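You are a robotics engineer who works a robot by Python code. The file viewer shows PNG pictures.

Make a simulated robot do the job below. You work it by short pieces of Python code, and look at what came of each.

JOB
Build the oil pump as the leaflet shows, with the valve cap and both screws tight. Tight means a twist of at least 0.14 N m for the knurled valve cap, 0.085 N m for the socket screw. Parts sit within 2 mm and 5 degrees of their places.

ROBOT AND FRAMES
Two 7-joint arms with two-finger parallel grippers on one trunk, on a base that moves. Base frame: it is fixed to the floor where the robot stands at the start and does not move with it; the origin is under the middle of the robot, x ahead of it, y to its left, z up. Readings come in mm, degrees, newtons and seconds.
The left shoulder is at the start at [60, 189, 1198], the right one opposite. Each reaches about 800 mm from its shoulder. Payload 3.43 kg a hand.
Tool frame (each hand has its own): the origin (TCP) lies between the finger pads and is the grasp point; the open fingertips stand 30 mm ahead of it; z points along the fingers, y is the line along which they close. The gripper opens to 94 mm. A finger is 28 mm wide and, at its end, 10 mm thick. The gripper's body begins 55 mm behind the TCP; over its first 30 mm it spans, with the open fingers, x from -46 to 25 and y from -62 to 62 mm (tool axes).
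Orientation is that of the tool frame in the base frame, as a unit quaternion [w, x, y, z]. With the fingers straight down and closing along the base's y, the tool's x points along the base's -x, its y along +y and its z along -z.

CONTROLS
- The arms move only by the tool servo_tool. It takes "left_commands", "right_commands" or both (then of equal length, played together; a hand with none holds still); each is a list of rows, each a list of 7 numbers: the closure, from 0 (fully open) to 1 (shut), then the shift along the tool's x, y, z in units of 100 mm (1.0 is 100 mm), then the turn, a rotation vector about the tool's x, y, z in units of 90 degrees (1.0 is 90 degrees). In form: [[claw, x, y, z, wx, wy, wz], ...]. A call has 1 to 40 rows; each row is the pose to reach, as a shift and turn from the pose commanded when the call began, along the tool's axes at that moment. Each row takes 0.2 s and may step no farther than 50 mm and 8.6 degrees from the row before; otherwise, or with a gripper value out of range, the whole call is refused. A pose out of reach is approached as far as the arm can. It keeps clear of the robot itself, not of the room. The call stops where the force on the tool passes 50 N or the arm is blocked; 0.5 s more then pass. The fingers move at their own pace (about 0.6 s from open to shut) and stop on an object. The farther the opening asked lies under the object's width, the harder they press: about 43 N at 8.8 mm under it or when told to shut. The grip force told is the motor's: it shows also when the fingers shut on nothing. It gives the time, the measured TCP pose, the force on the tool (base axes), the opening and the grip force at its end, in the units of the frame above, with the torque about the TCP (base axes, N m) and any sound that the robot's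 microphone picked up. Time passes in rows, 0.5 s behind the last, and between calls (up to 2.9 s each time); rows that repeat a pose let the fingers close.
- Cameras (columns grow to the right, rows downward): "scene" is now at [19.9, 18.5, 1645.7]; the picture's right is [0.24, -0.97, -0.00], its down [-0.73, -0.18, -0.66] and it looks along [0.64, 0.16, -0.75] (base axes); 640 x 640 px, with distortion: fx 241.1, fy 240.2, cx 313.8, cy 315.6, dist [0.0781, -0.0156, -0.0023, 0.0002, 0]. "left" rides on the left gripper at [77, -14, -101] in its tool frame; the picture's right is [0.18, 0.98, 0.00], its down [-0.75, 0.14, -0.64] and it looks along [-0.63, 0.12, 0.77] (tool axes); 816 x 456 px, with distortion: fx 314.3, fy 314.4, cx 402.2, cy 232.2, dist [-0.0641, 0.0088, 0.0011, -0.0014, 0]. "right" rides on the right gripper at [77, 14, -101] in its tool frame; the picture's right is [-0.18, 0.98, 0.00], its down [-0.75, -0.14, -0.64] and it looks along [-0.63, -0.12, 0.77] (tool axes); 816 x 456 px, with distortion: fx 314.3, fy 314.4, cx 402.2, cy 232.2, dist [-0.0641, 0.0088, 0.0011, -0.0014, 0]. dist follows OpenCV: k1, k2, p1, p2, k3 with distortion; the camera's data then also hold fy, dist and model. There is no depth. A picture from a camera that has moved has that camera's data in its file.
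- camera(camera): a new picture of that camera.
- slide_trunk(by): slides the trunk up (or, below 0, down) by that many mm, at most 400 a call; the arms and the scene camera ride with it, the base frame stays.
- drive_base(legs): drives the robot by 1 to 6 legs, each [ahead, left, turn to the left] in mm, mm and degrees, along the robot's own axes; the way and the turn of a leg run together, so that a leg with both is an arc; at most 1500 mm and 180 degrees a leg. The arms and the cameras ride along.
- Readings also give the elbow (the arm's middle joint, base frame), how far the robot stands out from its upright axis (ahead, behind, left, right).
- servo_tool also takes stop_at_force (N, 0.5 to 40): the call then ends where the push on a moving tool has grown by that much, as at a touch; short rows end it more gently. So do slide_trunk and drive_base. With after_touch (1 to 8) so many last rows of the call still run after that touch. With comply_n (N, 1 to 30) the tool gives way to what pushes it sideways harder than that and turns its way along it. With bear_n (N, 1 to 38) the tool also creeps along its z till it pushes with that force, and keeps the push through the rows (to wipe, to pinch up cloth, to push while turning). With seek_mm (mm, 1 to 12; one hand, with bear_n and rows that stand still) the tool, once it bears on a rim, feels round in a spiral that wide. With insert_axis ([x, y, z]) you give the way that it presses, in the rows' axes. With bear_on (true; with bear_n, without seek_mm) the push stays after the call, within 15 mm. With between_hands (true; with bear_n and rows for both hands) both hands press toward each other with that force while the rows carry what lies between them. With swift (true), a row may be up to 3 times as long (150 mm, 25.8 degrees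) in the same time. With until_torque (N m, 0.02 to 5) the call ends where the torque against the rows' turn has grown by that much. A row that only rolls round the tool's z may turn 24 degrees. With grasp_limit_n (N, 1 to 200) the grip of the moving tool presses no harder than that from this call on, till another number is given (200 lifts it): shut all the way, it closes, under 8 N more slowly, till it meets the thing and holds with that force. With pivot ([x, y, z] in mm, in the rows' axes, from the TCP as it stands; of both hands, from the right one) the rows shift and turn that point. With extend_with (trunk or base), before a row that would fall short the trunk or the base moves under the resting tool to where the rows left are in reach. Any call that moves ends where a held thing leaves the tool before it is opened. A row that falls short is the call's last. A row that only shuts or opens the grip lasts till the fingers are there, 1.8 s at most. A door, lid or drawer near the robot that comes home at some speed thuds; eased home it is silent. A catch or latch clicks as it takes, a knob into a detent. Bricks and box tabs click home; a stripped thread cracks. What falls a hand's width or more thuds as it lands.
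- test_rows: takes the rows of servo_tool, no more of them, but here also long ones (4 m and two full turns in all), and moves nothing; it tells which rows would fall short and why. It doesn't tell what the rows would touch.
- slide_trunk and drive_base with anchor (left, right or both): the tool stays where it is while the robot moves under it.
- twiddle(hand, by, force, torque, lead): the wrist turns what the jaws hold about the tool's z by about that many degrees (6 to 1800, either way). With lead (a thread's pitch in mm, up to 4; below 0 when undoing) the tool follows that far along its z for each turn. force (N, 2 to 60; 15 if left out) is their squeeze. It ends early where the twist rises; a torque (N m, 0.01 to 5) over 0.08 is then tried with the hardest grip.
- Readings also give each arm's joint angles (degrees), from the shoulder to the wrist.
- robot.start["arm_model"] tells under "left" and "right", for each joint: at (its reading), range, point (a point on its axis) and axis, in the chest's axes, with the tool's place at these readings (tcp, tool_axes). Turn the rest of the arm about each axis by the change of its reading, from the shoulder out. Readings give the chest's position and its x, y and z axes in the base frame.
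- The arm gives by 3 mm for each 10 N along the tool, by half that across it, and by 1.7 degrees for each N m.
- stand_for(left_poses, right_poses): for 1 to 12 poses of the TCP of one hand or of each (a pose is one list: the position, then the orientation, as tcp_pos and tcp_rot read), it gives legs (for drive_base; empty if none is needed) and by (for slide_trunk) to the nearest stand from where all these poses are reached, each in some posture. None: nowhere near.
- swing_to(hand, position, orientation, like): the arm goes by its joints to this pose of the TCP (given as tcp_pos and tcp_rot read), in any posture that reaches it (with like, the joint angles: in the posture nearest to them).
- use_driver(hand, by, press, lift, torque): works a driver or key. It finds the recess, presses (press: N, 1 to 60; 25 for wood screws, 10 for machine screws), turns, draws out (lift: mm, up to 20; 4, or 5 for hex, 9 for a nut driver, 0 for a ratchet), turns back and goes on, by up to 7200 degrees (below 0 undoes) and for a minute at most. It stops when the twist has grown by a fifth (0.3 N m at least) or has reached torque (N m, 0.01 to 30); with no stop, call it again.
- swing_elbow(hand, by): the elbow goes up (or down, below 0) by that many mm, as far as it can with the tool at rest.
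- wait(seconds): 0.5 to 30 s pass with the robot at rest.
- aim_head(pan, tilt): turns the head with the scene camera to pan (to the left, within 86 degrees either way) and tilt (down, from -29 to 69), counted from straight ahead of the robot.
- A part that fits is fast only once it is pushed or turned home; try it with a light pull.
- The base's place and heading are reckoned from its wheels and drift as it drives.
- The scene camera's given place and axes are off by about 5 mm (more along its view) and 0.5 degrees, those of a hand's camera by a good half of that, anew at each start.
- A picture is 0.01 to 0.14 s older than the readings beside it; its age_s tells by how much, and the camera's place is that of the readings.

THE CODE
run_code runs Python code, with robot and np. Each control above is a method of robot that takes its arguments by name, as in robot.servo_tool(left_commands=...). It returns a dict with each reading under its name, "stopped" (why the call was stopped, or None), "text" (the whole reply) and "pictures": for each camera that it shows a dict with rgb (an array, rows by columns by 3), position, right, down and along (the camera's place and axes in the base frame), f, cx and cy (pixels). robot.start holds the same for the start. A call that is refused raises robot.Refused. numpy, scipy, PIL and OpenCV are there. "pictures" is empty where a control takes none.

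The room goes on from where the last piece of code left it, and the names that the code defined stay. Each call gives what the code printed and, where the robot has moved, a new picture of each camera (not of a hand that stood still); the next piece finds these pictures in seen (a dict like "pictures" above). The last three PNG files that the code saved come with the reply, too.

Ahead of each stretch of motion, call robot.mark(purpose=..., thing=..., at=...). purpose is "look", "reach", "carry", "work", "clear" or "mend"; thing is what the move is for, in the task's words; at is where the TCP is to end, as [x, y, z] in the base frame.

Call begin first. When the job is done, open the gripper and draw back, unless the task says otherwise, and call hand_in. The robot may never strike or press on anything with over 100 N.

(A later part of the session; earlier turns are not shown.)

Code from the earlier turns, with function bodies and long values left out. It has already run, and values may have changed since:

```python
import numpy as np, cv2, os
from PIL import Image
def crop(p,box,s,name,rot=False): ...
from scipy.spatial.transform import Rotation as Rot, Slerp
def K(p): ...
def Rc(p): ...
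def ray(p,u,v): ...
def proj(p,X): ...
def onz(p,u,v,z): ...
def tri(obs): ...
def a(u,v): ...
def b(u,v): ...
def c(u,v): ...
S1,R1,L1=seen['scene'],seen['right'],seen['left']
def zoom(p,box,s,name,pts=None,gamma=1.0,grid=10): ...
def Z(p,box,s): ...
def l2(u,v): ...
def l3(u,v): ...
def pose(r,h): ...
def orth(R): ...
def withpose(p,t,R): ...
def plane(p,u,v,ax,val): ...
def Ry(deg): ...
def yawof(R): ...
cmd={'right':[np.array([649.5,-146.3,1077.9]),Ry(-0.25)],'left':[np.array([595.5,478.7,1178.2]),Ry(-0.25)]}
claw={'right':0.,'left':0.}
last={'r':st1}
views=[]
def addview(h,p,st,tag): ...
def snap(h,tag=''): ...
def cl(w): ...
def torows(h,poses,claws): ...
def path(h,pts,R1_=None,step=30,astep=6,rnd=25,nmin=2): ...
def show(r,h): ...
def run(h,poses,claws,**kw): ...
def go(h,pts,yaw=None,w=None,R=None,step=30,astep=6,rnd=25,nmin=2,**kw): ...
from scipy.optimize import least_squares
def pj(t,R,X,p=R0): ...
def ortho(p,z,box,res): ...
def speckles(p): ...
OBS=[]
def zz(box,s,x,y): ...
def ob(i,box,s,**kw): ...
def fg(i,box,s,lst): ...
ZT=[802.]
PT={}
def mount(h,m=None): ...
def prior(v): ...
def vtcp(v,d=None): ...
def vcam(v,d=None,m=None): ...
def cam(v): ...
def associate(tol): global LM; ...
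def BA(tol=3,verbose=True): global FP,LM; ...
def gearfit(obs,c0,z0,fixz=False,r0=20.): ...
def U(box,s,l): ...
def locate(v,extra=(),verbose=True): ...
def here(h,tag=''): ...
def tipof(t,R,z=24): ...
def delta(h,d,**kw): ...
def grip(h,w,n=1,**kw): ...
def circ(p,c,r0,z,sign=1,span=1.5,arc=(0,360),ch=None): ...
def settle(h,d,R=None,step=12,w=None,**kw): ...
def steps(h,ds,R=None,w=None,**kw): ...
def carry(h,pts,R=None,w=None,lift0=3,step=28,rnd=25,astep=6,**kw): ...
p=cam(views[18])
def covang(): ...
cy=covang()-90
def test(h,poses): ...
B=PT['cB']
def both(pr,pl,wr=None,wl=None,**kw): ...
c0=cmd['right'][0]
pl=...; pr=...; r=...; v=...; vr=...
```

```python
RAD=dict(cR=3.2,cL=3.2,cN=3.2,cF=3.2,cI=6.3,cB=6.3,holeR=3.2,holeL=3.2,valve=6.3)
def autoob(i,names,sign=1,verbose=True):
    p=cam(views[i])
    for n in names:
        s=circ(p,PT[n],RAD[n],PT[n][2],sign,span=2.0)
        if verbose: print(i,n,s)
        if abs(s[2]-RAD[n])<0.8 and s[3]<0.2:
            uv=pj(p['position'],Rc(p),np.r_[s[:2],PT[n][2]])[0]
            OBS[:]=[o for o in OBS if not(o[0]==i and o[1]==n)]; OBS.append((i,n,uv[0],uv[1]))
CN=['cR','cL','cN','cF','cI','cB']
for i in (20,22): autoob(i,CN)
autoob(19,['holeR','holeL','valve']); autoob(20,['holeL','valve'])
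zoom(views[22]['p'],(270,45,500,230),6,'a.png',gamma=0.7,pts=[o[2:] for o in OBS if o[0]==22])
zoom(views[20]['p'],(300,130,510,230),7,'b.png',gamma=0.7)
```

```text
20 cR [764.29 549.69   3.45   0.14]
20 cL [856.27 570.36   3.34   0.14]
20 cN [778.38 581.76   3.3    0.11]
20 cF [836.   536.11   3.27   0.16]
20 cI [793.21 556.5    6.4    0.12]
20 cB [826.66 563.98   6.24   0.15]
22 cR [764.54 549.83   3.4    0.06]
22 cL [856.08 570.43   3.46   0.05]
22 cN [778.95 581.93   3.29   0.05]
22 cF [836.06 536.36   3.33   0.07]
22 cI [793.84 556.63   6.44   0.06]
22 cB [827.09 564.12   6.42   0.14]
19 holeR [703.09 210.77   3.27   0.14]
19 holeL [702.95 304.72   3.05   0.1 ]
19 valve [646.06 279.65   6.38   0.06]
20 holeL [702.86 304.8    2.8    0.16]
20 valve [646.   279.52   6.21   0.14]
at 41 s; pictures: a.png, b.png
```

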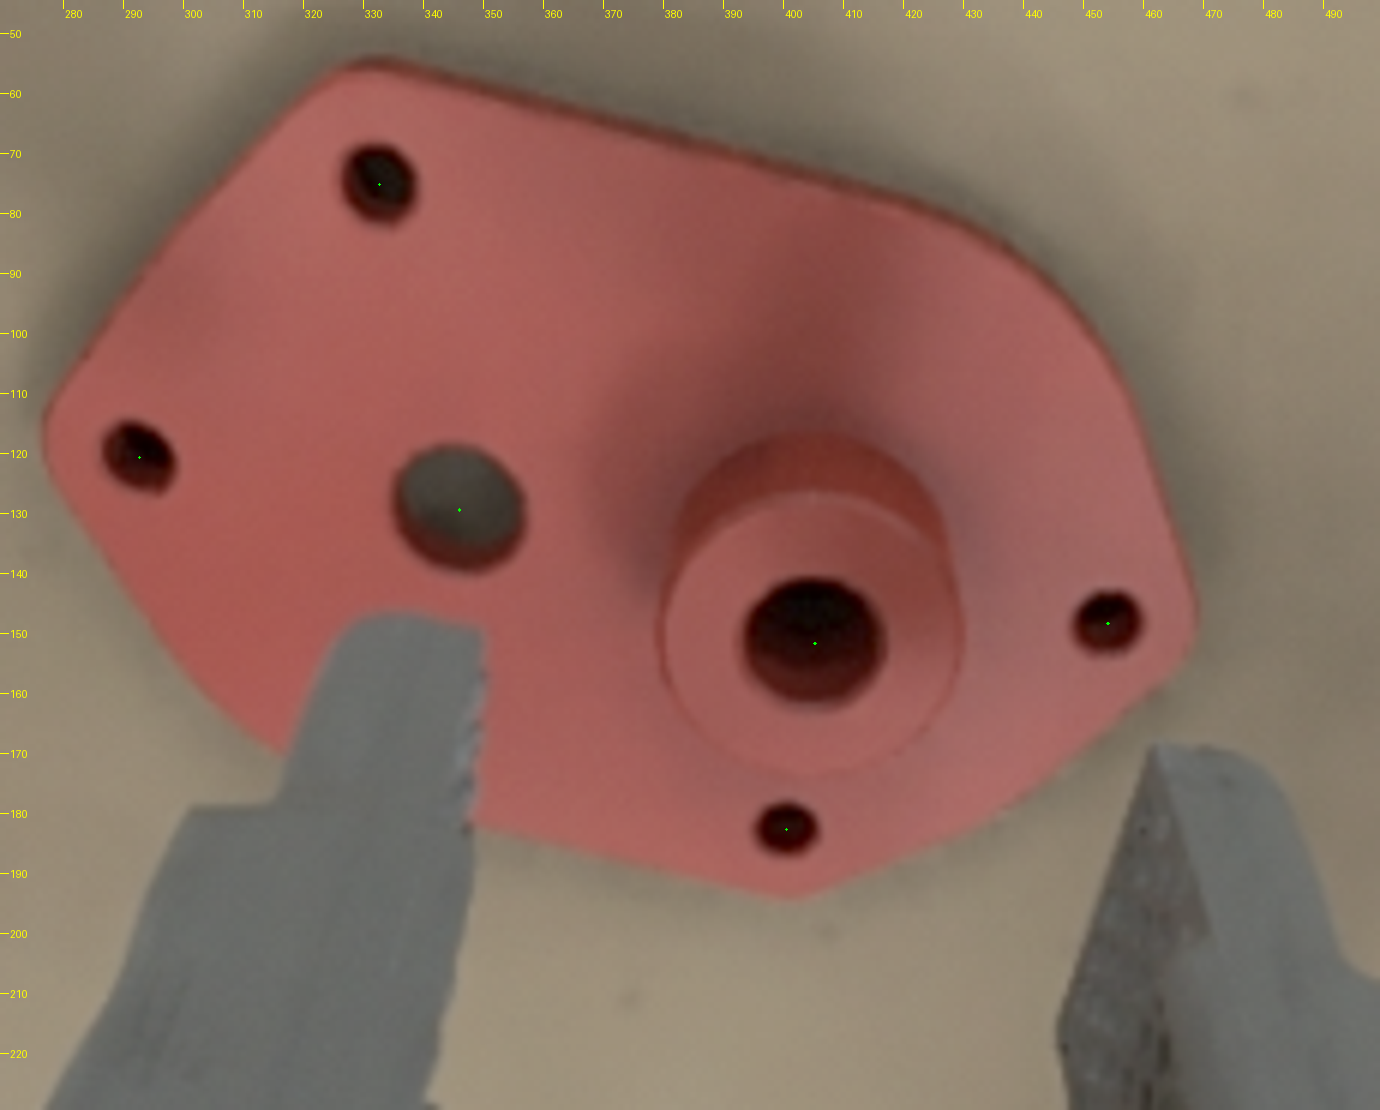

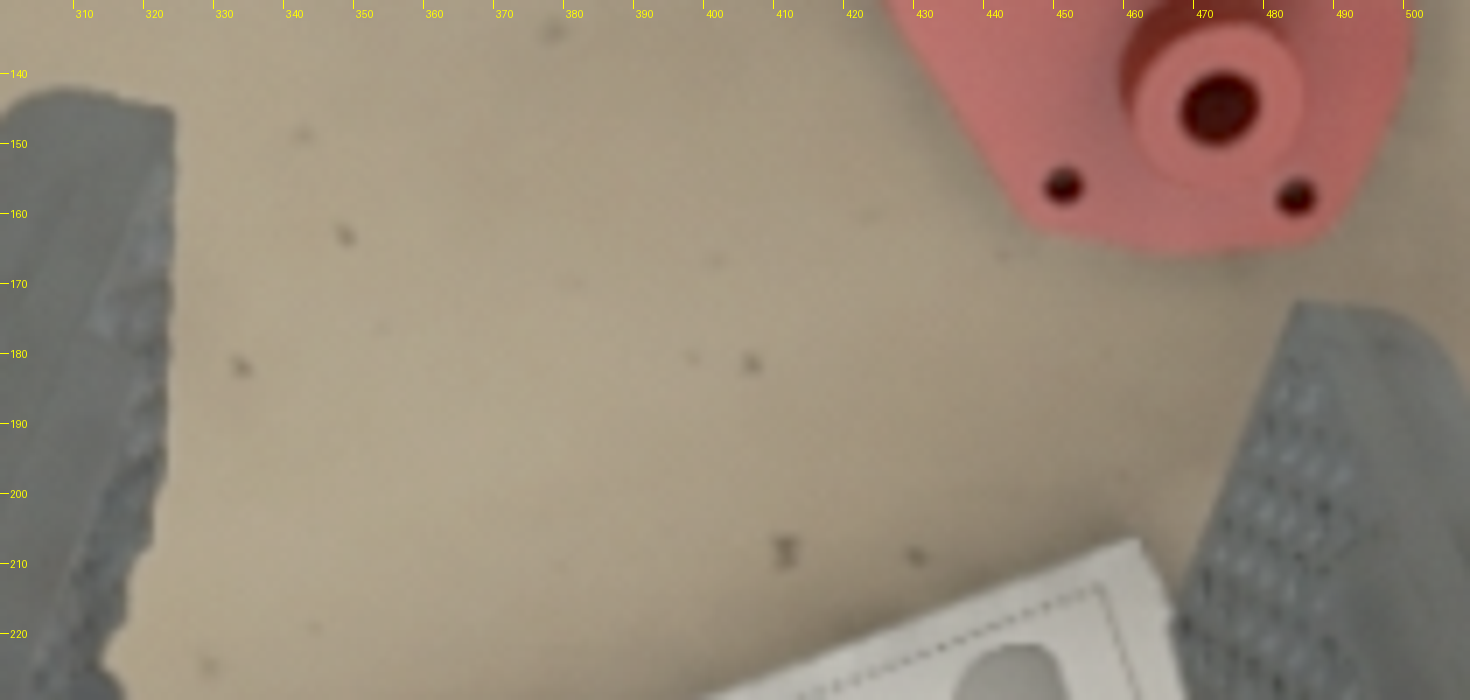

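```python
fg(22,(270,45),6,[(1,-1,486,625),(1,1,1152,743),(-1,1,1055,1025)]); fg(20,(300,130),7,[(1,-1,176,106),(1,1,1296,300)])
BA(2.5)
def covmodel():
    a_=np.radians(covang()-90); Rz=Rot.from_euler('z',a_).as_matrix(); c_=(PT['cL']+PT['cR'])/2
    return {n:Rz.T@(PT[n]-c_) for n in CN}
print(covang(),covmodel())
HC=(PT['holeL']+PT['holeR'])/2; print(HC,{n:PT[n]-HC for n in('holeL','holeR','boreL','boreR','dNtop','dFtop','valve')})
p=cam(views[19]); print('shaft top',onz(p,*zz((410,0),6,762,943),912.4),'stub',onz(p,*zz((410,0),6,360,863),881))
```

```text
cost 315 n 1570 lm 112 table 799.55 0.44 FP [13.57  0.72 29.96] fing rms [0.17 0.58]
mR [-0.98 -0.34 -3.83  0.04 -0.01  0.01] [0.1  0.23 0.41 0.04 0.03 0.03]
mL [-0.95 -2.2   5.98 -0.03  0.24  0.21] [0.17 0.27 0.39 0.07 0.06 0.05]
17 rimL d [-0.43  0.26 -0.02 -0.   -0.02 -0.06] tcp [702.66 274.7  950.21] -cmd [-1.44 -1.    1.21] [ 0.01  0.22 -0.24] n 39 med e 0.07
18 inL d [-0.1  -0.75  0.28 -0.04  0.01  0.05] tcp [703.5  274.56 920.01] -cmd [-0.95 -1.24  3.31] [ 0.08  0.22 -0.24] n 43 med e 0.10
19 leaveL d [-0.45 -0.46 -0.31  0.02 -0.03  0.07] tcp [687.88 199.2  977.26] -cmd [-2.12 -0.8   2.26] [-0.13  0.05  0.05] n 44 med e 0.10
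20 lin1 d [ 0.17  0.34 -0.04  0.01 -0.06 -0.04] tcp [ 728.1   525.42 1049.75] -cmd [-1.9   0.42 -0.25] [-0.18 -0.03  0.15] n 40 med e 0.11
21 wait1 d [ 0.28  0.39 -0.11  0.02 -0.07  0.08] tcp [609.64 -38.62 934.54] -cmd [-2.36  0.38 -0.46] [-0.09  0.03  0.06] n 28 med e 0.09
22 lin2 d [ 0.38 -0.49 -0.73 -0.   -0.09  0.08] tcp [825.13 562.5  885.57] -cmd [-2.11 -0.98  0.57] [-0.24  0.08 -0.22] n 32 med e 0.13
boltFR [764.93 185.78 812.04] [0.3  0.2  0.54]
boltNR [625.93 185.69 811.85] [0.28 0.29 0.57]
boreL [702.59 274.84 845.35] [0.25 0.19 0.49]
boreR [702.65 240.97 845.23] [0.3  0.18 0.63]
cB [826.54 564.01 822.87] [0.33 0.27 0.49]
cF [835.69 536.19 807.17] [0.33 0.27 0.5 ]
cI [793.16 556.53 807.17] [0.32 0.27 0.49]
cL [855.62 570.56 807.13] [0.36 0.28 0.5 ]
cN [778.26 581.83 807.18] [0.31 0.27 0.49]
cR [763.96 549.76 806.98] [0.3  0.26 0.48]
cap [681.19 -86.56 830.2 ] [0.28 0.26 0.51]
dFtop [731.71 277.86 875.6 ] [0.43 0.21 0.75]
dNtop [674.82 231.82 875.41] [0.28 0.18 0.63]
holeL [702.68 304.86 868.72] [0.24 0.17 0.49]
holeR [702.95 210.83 868.78] [0.24 0.16 0.48]
idler [681.59 -22.05 853.25] [0.29 0.18 0.54]
plunger [608.26  67.54 830.07] [0.24 0.22 0.52]
s1 [608.41 -39.92 830.97] [0.25 0.2  0.57]
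s2 [608.48 -91.69 831.15] [0.26 0.25 0.55]
shaft [681.2   52.71 884.58] [0.24 0.16 0.46]
spring [608.34  15.74 833.96] [0.24 0.19 0.49]
trayFL [714.84  98.08 816.8 ] [0.27 0.18 0.51]
trayFR [ 715.38 -121.41  817.27] [0.31 0.29 0.52]
trayhole [681.3  -22.14 816.83] [0.37 0.89 1.03]
valve [645.77 279.74 868.75] [0.22 0.16 0.49]
12.785597804947475 {'cR': array([  0.  , -47.  ,  -0.07]), 'cL': array([-0.  , 47.  ,  0.07]), 'cN': array([-28.11, -25.95,   0.13]), 'cF': array([29.1 , 19.95,  0.11]), 'cI': array([ -0.13, -17.02,   0.12]), 'cB': array([-0.05, 17.18, 15.82])}
[702.81 257.85 868.75] {'holeL': array([-0.13, 47.01, -0.03]), 'holeR': array([  0.13, -47.01,   0.03]), 'boreL': array([ -0.22,  16.99, -23.4 ]), 'boreR': array([ -0.17, -16.87, -23.52]), 'dNtop': array([-28.  , -26.03,   6.66]), 'dFtop': array([28.89, 20.02,  6.86]), 'valve': array([-57.05,  21.89,   0.  ])}
shaft top [703.59 275.35 912.4 ] stub [703.39 240.86 881.  ]
at 41 s; pictures: none, as the robot has not moved
```

```python
def fixrot(h,Rnow,Rwant,g=1.0):
    return Rot.from_rotvec(g*Rot.from_matrix(Rwant@Rnow.T).as_rotvec()).as_matrix()@cmd[h][1]
t,R=vtcp(views[22]); Bc=np.array([826.45,563.95])
r=settle('left',[Bc[0]-t[0]-0.3,Bc[1]-t[1],839.0-t[2]-0.4],R=fixrot('left',R,Ry(-77.2)),w=42,step=16)
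v,t,R=here('left','atboss'); autoob(v['i'],['cR','cN']); t,R=locate(v); print(tipof(t,R))
if np.linalg.norm(tipof(t,R)[:2]-Bc)<1.5 and abs(r['left_ft_force'][2])<3:
    r=grip('left',0); v,t,R=here('left','gripboss'); gv=v
```

```text
t=42.5 left pos [827.3 565.1 837.7] d [-0.96  0.17 -0.33] drot [-0.17  0.17  0.06] yaw -76.9 F [-0.2, 0.2, 2.0] M [-0.02, -0.14, 0.0] w 41.6 gf 0.2 stop: None
   > left joints allow a turn about the tool's z of: [70.0, -260.0]
 view 23 atboss n 17 d [ 0.34 -1.38 -0.24  0.08  0.14 -0.29] tcp [826.79 564.29 838.38] -cmd [-1.48 -0.64  0.35] tilt [0.23 0.29] yaw -77.20
23 cR [764.15 549.84   3.39   0.09]
23 cN [778.22 581.97   3.31   0.06]
 view 23 atboss n 19 d [ 0.32 -1.4  -0.22  0.09  0.15 -0.29] tcp [826.77 564.27 838.4 ] -cmd [-1.49 -0.66  0.37] tilt [0.24 0.3 ] yaw -77.20
[826.64 564.37 814.4 ]
t=43.2 left pos [827.4 565.2 837.9] d [-0.86  0.27 -0.13] drot [-0.    0.18 -0.1 ] yaw -77.1 F [-1.8, 0.0, 2.3] M [0.03, -0.1, -0.03] w 27.0 gf 42.7 stop: None
   > left joints allow a turn about the tool's z of: [70.0, -260.0]
 view 24 gripboss n 18 d [ 0.28 -0.46 -0.24  0.05 -0.02 -0.03] tcp [826.63 564.38 838.5 ] -cmd [-1.63 -0.55  0.47] tilt [0.27 0.07] yaw -77.10
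at 43 s; pictures: scene, left
```

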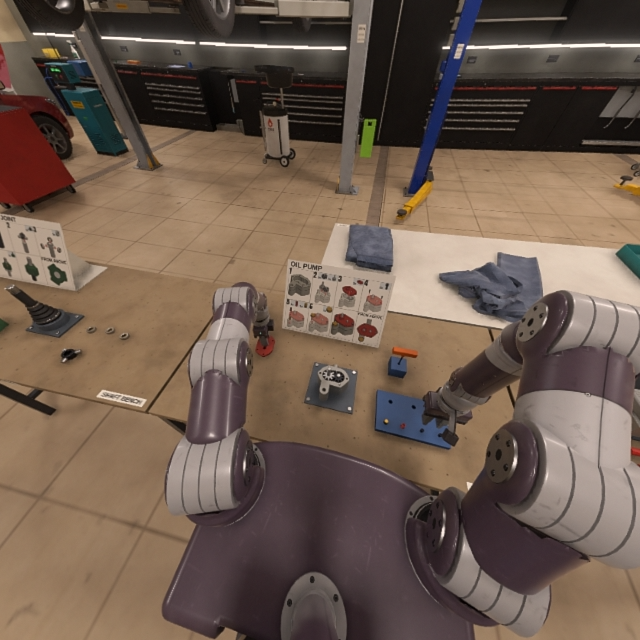

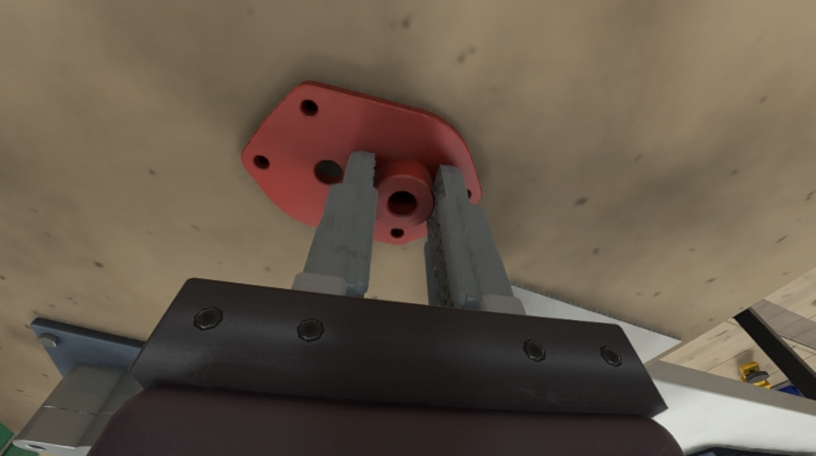

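```python
robot.mark(purpose="carry",thing="pump cover",at=[703,275,908])
c0=cmd['left'][0]
r=carry('left',[[c0[0]-12,c0[1]-12,965],[704.4,275.3,990],[704.4,275.3,959]],Ry(0.1),rnd=40,step=30)
v,t,R=here('left','overhousing')
zoom(v['p'],(225,0,505,255),5,'a.png',gamma=0.7)
vr,_,_=here('right','side1')
```

```text
t=48.0 left pos [702.4 274.5 959.3] d [-2.  -0.8  0.3] drot [0.34 0.23 0.01] yaw 0.1 F [0.4, 0.0, -1.6] M [0.02, -0.02, 0.01] w 27.0 gf 42.8 stop: None
   > left joints allow a turn about the tool's z of: [190.0, -150.0]
 view 25 overhousing n 33 d [ 0.11 -0.34  0.23  0.04 -0.02 -0.02] tcp [701.8  273.42 960.14] -cmd [-2.6  -1.88  1.14] tilt [0.38 0.16] yaw -0.00
 view 26 side1 n 27 d [-0.93  0.05  0.21 -0.03 -0.1   0.07] tcp [609.51 -39.44 934.63] -cmd [-2.49 -0.44 -0.37] tilt [-0.05  0.02] yaw 0.05
at 48 s; pictures: scene, left, a.png
```

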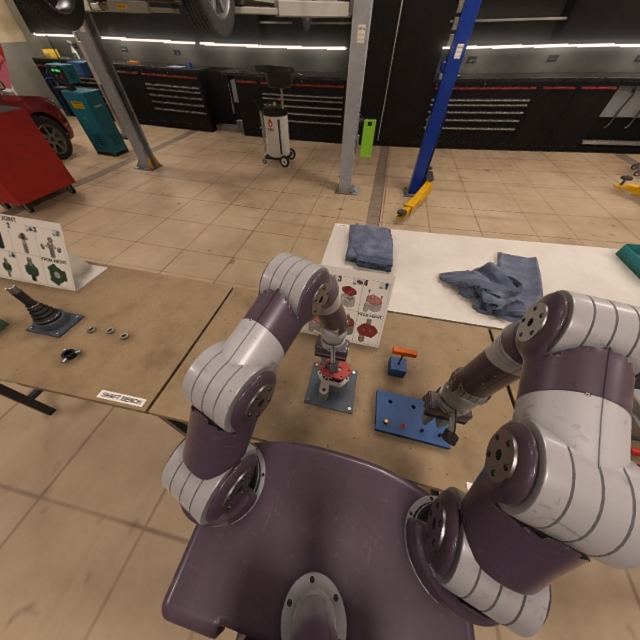

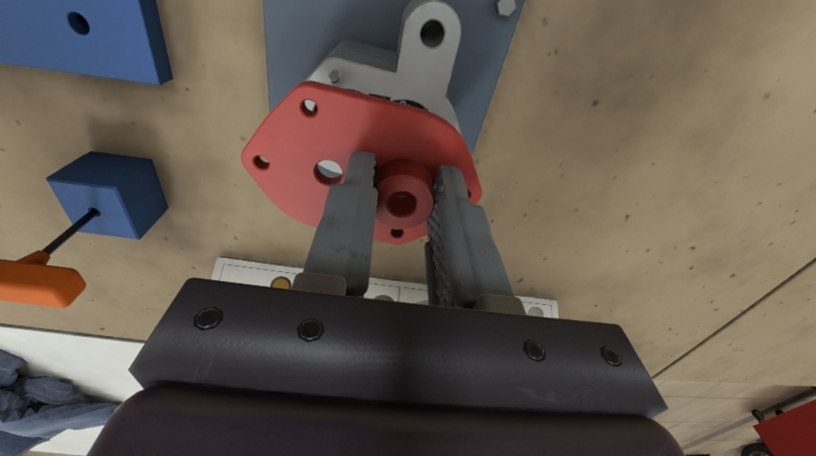

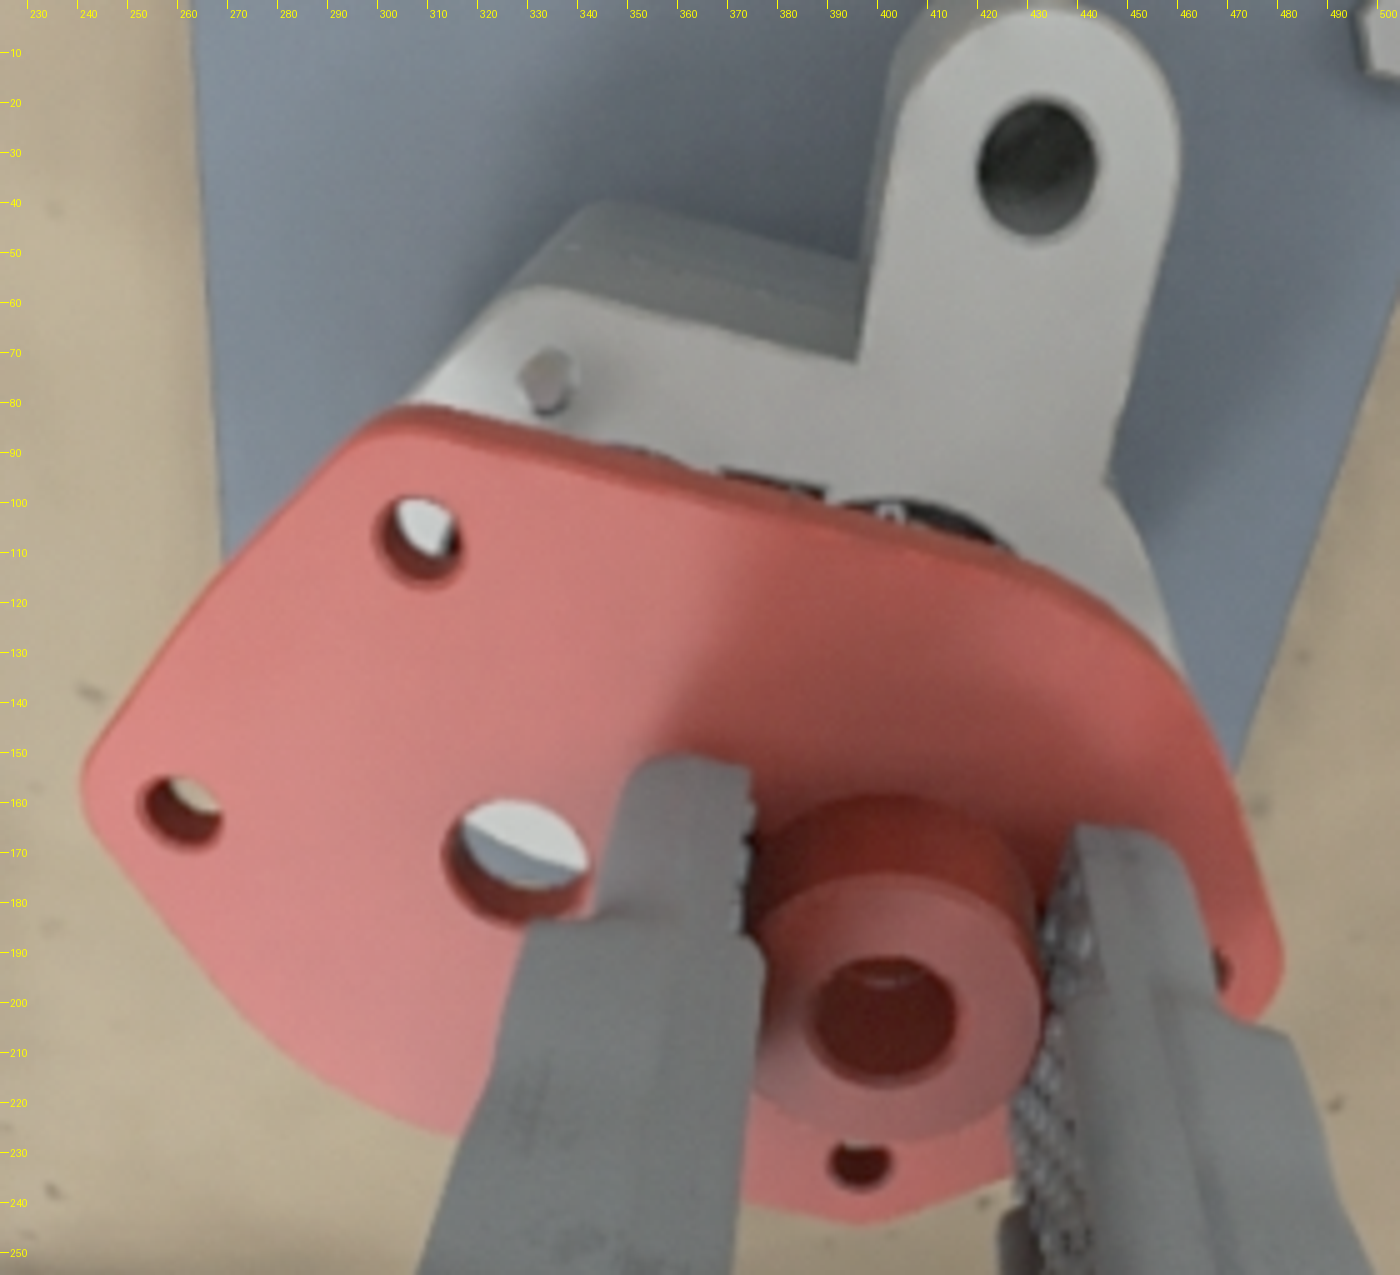

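```python
autoob(25,['valve']); ob(25,(225,0),5,dNtop=(546,389)); t,R=locate(views[25])
CM={'cR':[0,-47,0],'cL':[0,47,0],'cN':[-28,-26,0],'cF':[29,20,0],'cI':[0,-17,0],'cB':[0,17,15.8]}
p=cam(gv); tg,Rg=vtcp(gv)
got={n:circ(p,PT[n],RAD[n],PT[n][2],1,2.0,arc=(0,360)) for n in('cR','cN','cI','cB')}; print(got)
s=least_squares(lambda x:np.ravel([x[:2]+(Rot.from_euler('z',x[2],degrees=True).apply(CM[n]))[:2]-got[n][:2] for n in got]),[810,560,-77]); print(s.x,s.fun)
ct=Rg.T@(np.r_[s.x[:2],807.15]-tg); cRm=Rg.T@Rot.from_euler('z',s.x[2],degrees=True).as_matrix()
# same holes in the new picture, seen as from the grip pose: shows any slip
q=dict(p); q['rgb']=views[25]['p']['rgb']
print('slip', circ(q,PT['cB'],6.3,PT['cB'][2],1,2.0))
def cover_now(t,R):
    c_=t+R@ct; M=R@cRm; return c_,M
c_,M=cover_now(t,R); print('boss bore bottom',c_+M@[0,17,-8],'idler hole',c_+M@[0,-17,-8],'rot',Rot.from_matrix(M).as_rotvec(degrees=True))
A_=views[24]['p']['rgb'].astype(float);B_=views[25]['p']['rgb'].astype(float)
fr=lambda X:np.clip((X[...,0]/(X[...,1]+X[...,0]+1)-0.5)*1200,0,255)
zoom(dict(rgb=np.dstack([fr(A_),fr(B_),fr(B_)]).astype(np.uint8)),(225,60,505,255),5,'a.png')
```

```text
25 valve [645.73 279.88   6.26   0.05]
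 view 25 overhousing n 35 d [ 0.17 -0.47  0.24  0.05 -0.01 -0.01] tcp [701.85 273.29 960.15] -cmd [-2.55 -2.01  1.15] tilt [0.39 0.17] yaw 0.00
{'cR': array([764.36, 550.11,   3.38,   0.06]), 'cN': array([778.65, 582.21,   3.29,   0.08]), 'cI': array([793.49, 556.8 ,   6.51,   0.23]), 'cB': array([826.64, 564.11,   6.32,   0.16])}
[810.12 560.46 -77.39] [-0.1   0.09 -0.01 -0.1   0.04 -0.05  0.07  0.06]
slip [826.85 563.48   6.82   0.16]
boss bore bottom [702.15 273.6  920.81] idler hole [701.97 239.6  920.57] rot [ 0.4  -0.11 -0.29]
at 48 s; pictures: a.png
```

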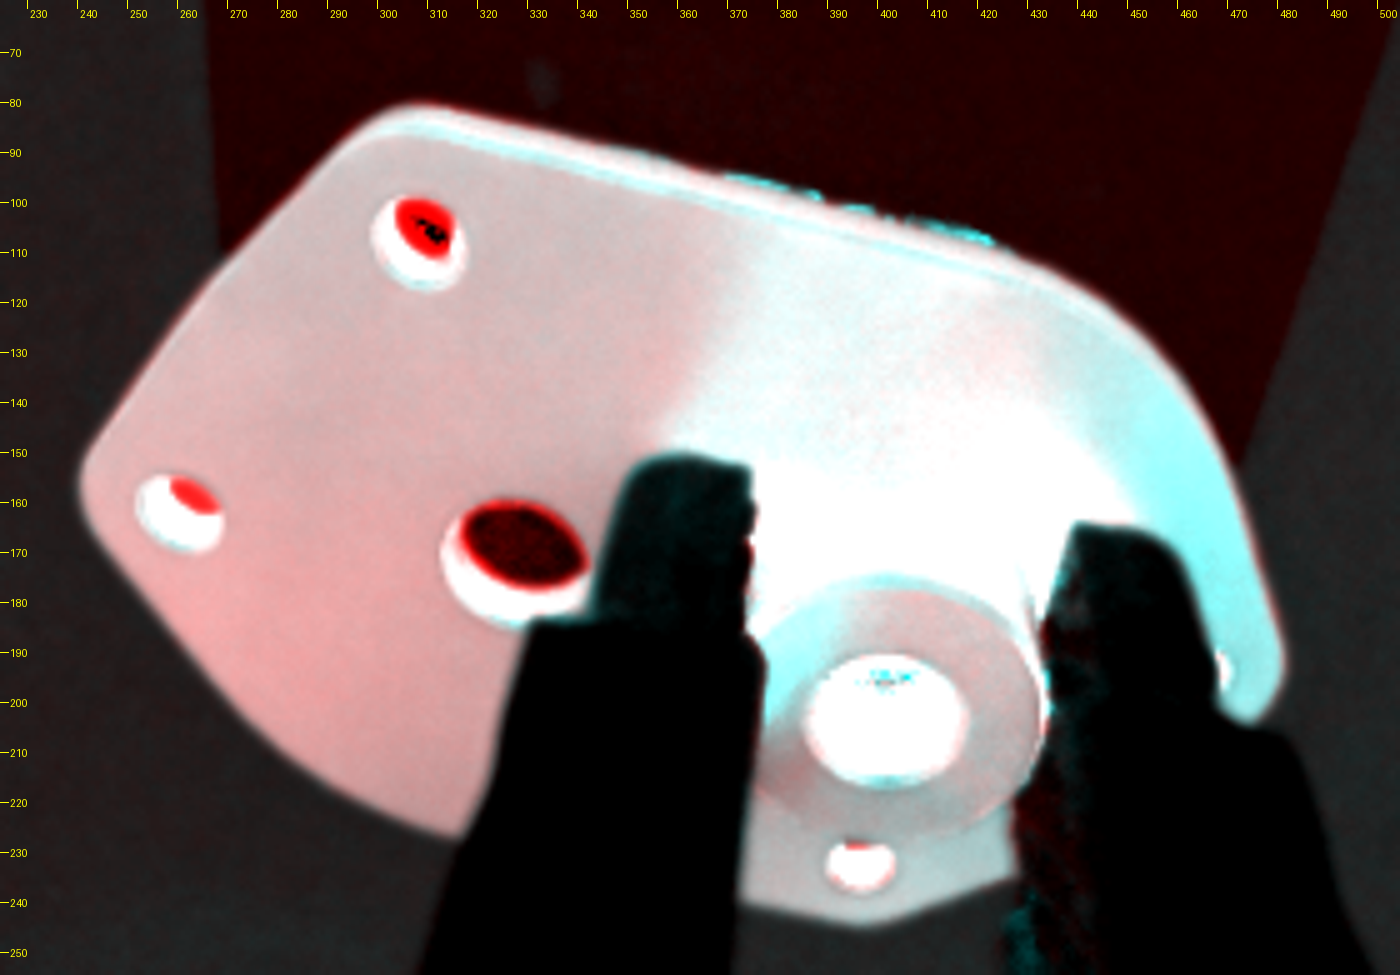

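```python
def aim_cover(t,R,xy,yaw=0.1):
    c_,M=cover_now(t,R); Mw=Rot.from_euler('z',yaw,degrees=True).as_matrix(); dR=Mw@M.T
    c2,M2=cover_now(t,dR@R); b_=c2+M2@[0,17,-8]; return np.array(xy)-b_[:2],dR@cmd['left'][1],b_[2]
e,Rn,zb=aim_cover(t,R,[702.85,274.9]); print(e,zb)
r=steps('left',[[e[0],e[1],-z] for z in (2,4.5,6.5,8,9.5,11.5,14,18,22.5,27,31.5,35,36.5)],R=Rn,stop_at_force=6)
v,t,R=here('left','cover_on_shaft'); autoob(v['i'],['valve']); t,R=locate(v)
c_,M=cover_now(t,R); print('boss bore bottom',c_+M@[0,17,-8],'idler hole',c_+M@[0,-17,-8],'rot',Rot.from_matrix(M).as_rotvec(degrees=True))
```

```text
[0.78 1.57] 920.807263069787
t=51.7 left pos [702.3 276.6 922.5] d [-2.88 -0.27  0.  ] drot [-0.18 -0.11 -0.03] yaw 0.5 F [0.3, -1.0, -1.7] M [-0.03, 0.0, 0.0] w 27.0 gf 43.1 stop: None
   > left joints allow a turn about the tool's z of: [190.0, -150.0]
 view 27 cover_on_shaft n 30 d [ 0.15 -0.35 -0.1   0.12  0.03 -0.02] tcp [702.09 275.93 923.28] -cmd [-3.09 -0.94  0.78] tilt [-0.47  0.04] yaw 0.43
27 valve [645.69 279.88   6.31   0.1 ]
 view 27 cover_on_shaft n 31 d [ 0.2  -0.42 -0.09  0.13  0.05 -0.01] tcp [702.15 275.86 923.28] -cmd [-3.03 -1.01  0.78] tilt [-0.46  0.06] yaw 0.43
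boss bore bottom [702.52 275.59 883.94] idler hole [702.6  241.59 884.2 ] rot [-0.45 -0.22  0.14]
at 52 s; pictures: scene, left
```

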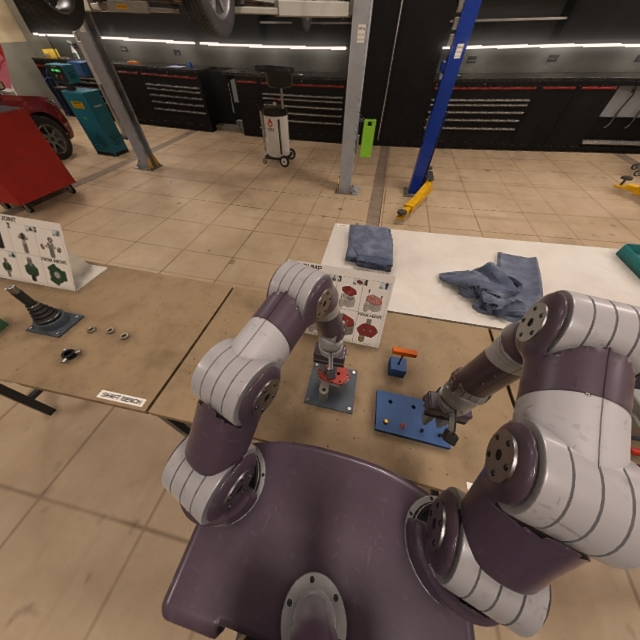

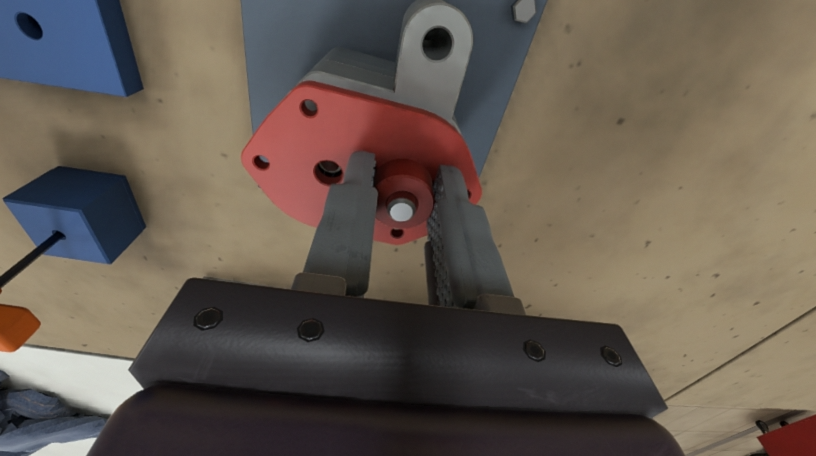

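```python
Rn=Rot.from_rotvec(np.radians([0.25,0.12,0])).as_matrix()@cmd['left'][1]
r=steps('left',[[0.3,-0.75,-z] for z in (1,2.2,3.6,5,6.6,8.2,9.6,11,12.5,14,15.3,16.5,17.5,18.3)],R=Rn,stop_at_force=12)
v,t,R=here('left','cover_home'); autoob(v['i'],['valve']); t,R=locate(v)
c_,M=cover_now(t,R); print('boss bore bottom',c_+M@[0,17,-8],'idler hole',c_+M@[0,-17,-8],'rot',Rot.from_matrix(M).as_rotvec(degrees=True))
zoom(v['p'],(225,0,505,255),5,'a.png',gamma=0.7)
vr,_,_=here('right','side2'); zoom(vr['p'],(690,120,816,270),7,'b.png',gamma=0.7)
```

```text
t=54.7 left pos [703.3 276.1 907.8] d [-2.18 -0.02  3.6 ] drot [ 0.15  0.12 -0.04] yaw 0.5 F [-2.6, -0.2, 7.9] M [0.11, 0.08, 0.08] w 27.0 gf 42.8 stop: None
   > left joints allow a turn about the tool's z of: [190.0, -150.0]
 view 28 cover_home n 31 d [ 0.29 -0.08  0.09  0.03  0.01 -0.03] tcp [702.7  275.21 908.48] -cmd [-2.77 -0.91  4.28] tilt [0.03 0.33] yaw 0.39
28 valve [645.8  279.88   6.23   0.04]
 view 28 cover_home n 32 d [ 0.29 -0.15  0.07  0.04  0.01 -0.03] tcp [702.7  275.15 908.46] -cmd [-2.78 -0.98  4.26] tilt [0.04 0.33] yaw 0.39
boss bore bottom [702.88 275.22 869.11] idler hole [702.94 241.22 869.08] rot [0.05 0.05 0.1 ]
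 view 29 side2 n 27 d [ 0.06 -0.24  0.16 -0.04 -0.04  0.1 ] tcp [608.85 -39.62 934.75] -cmd [-3.15 -0.62 -0.25] tilt [-0.04 -0.03] yaw 0.05
at 55 s; pictures: scene, left, a.png, b.png
```

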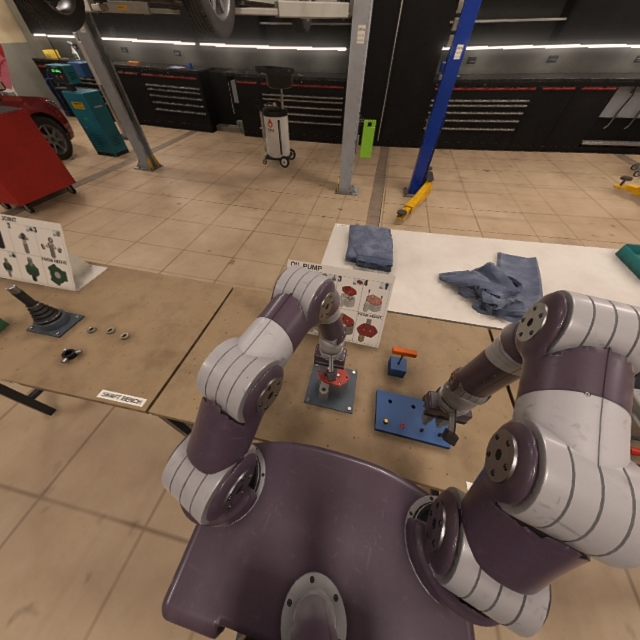

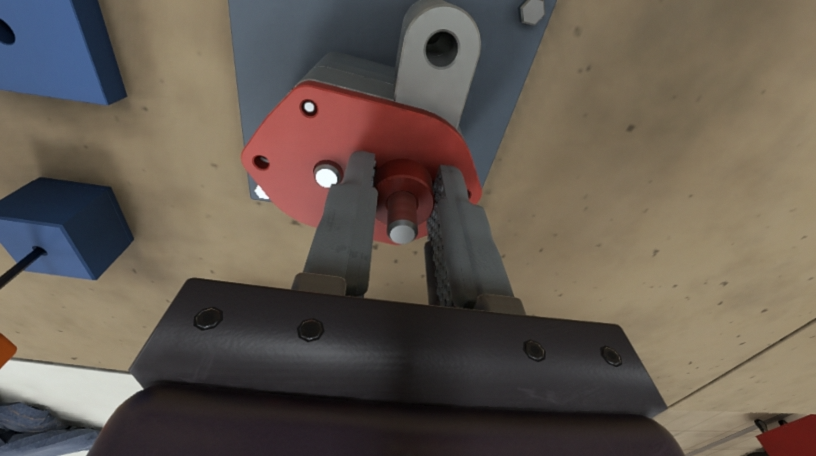

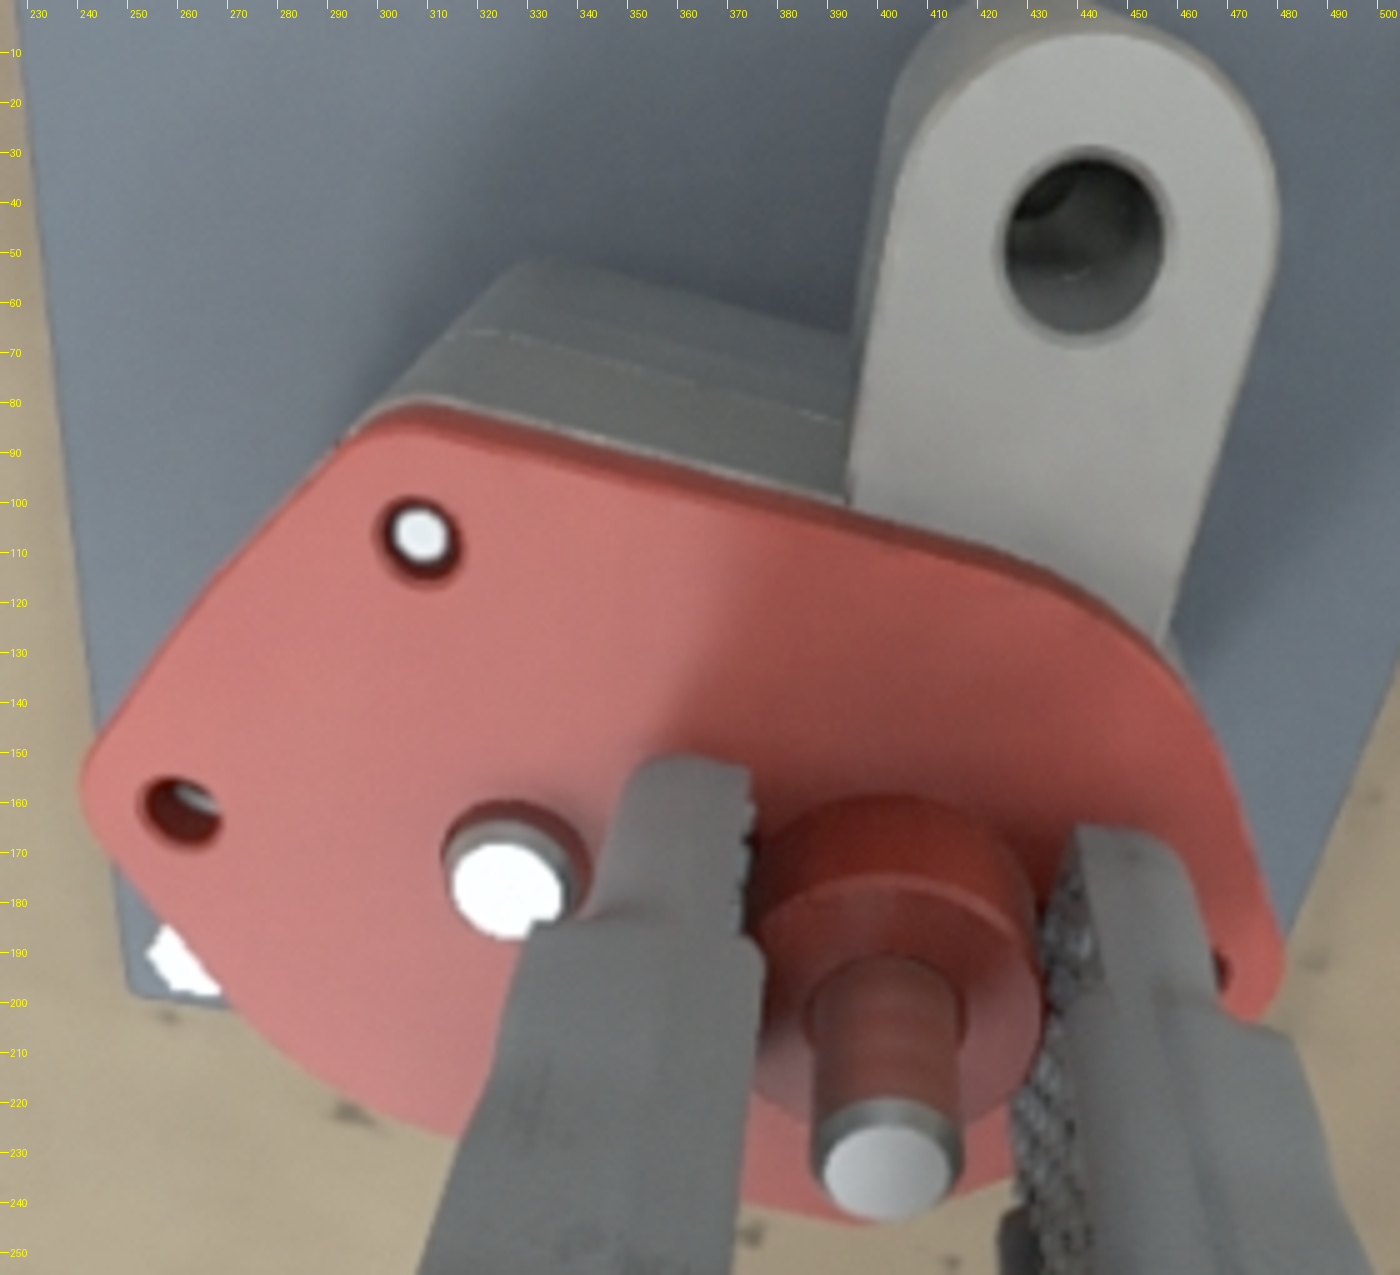

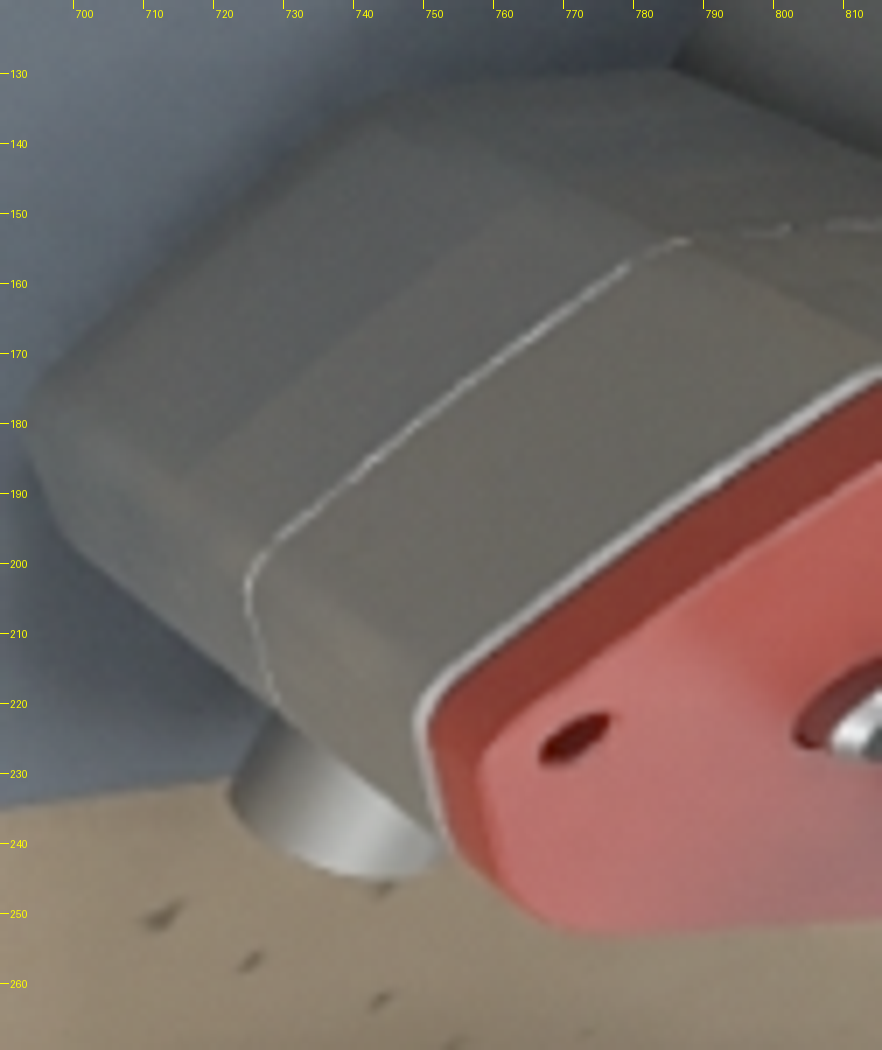

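```python
def ring(c,r,z,n=24): 
    a_=np.linspace(0,2*np.pi,n,endpoint=False); return np.c_[c[0]+r*np.cos(a_),c[1]+r*np.sin(a_),np.full(n,z)]
def PJ(p,X): return pj(p['position'],Rc(p),np.array(X,float))
p=cam(views[16])
zoom(p,(75,25,225,105),9,'a.png',gamma=0.55,pts=PJ(p,np.vstack([ring(PT[n],5,831) for n in('s1','s2')]+[ring(PT['s2'],5,825),ring(PT['s2'],3,817)])))
p=cam(views[17])
zoom(p,(0,20,110,100),11,'b.png',gamma=0.6,pts=PJ(p,np.vstack([ring(PT['plunger'],6,829),ring(PT['plunger'],6,817),ring(PT['spring'],6,834)])))
p=cam(views[29])
zoom(p,(310,70,590,160),5,'c.png',gamma=0.6,pts=PJ(p,[PT[n] for n in('s1','s2','spring','plunger')]))
```

```text
at 55 s; pictures: a.png, b.png, c.png
```

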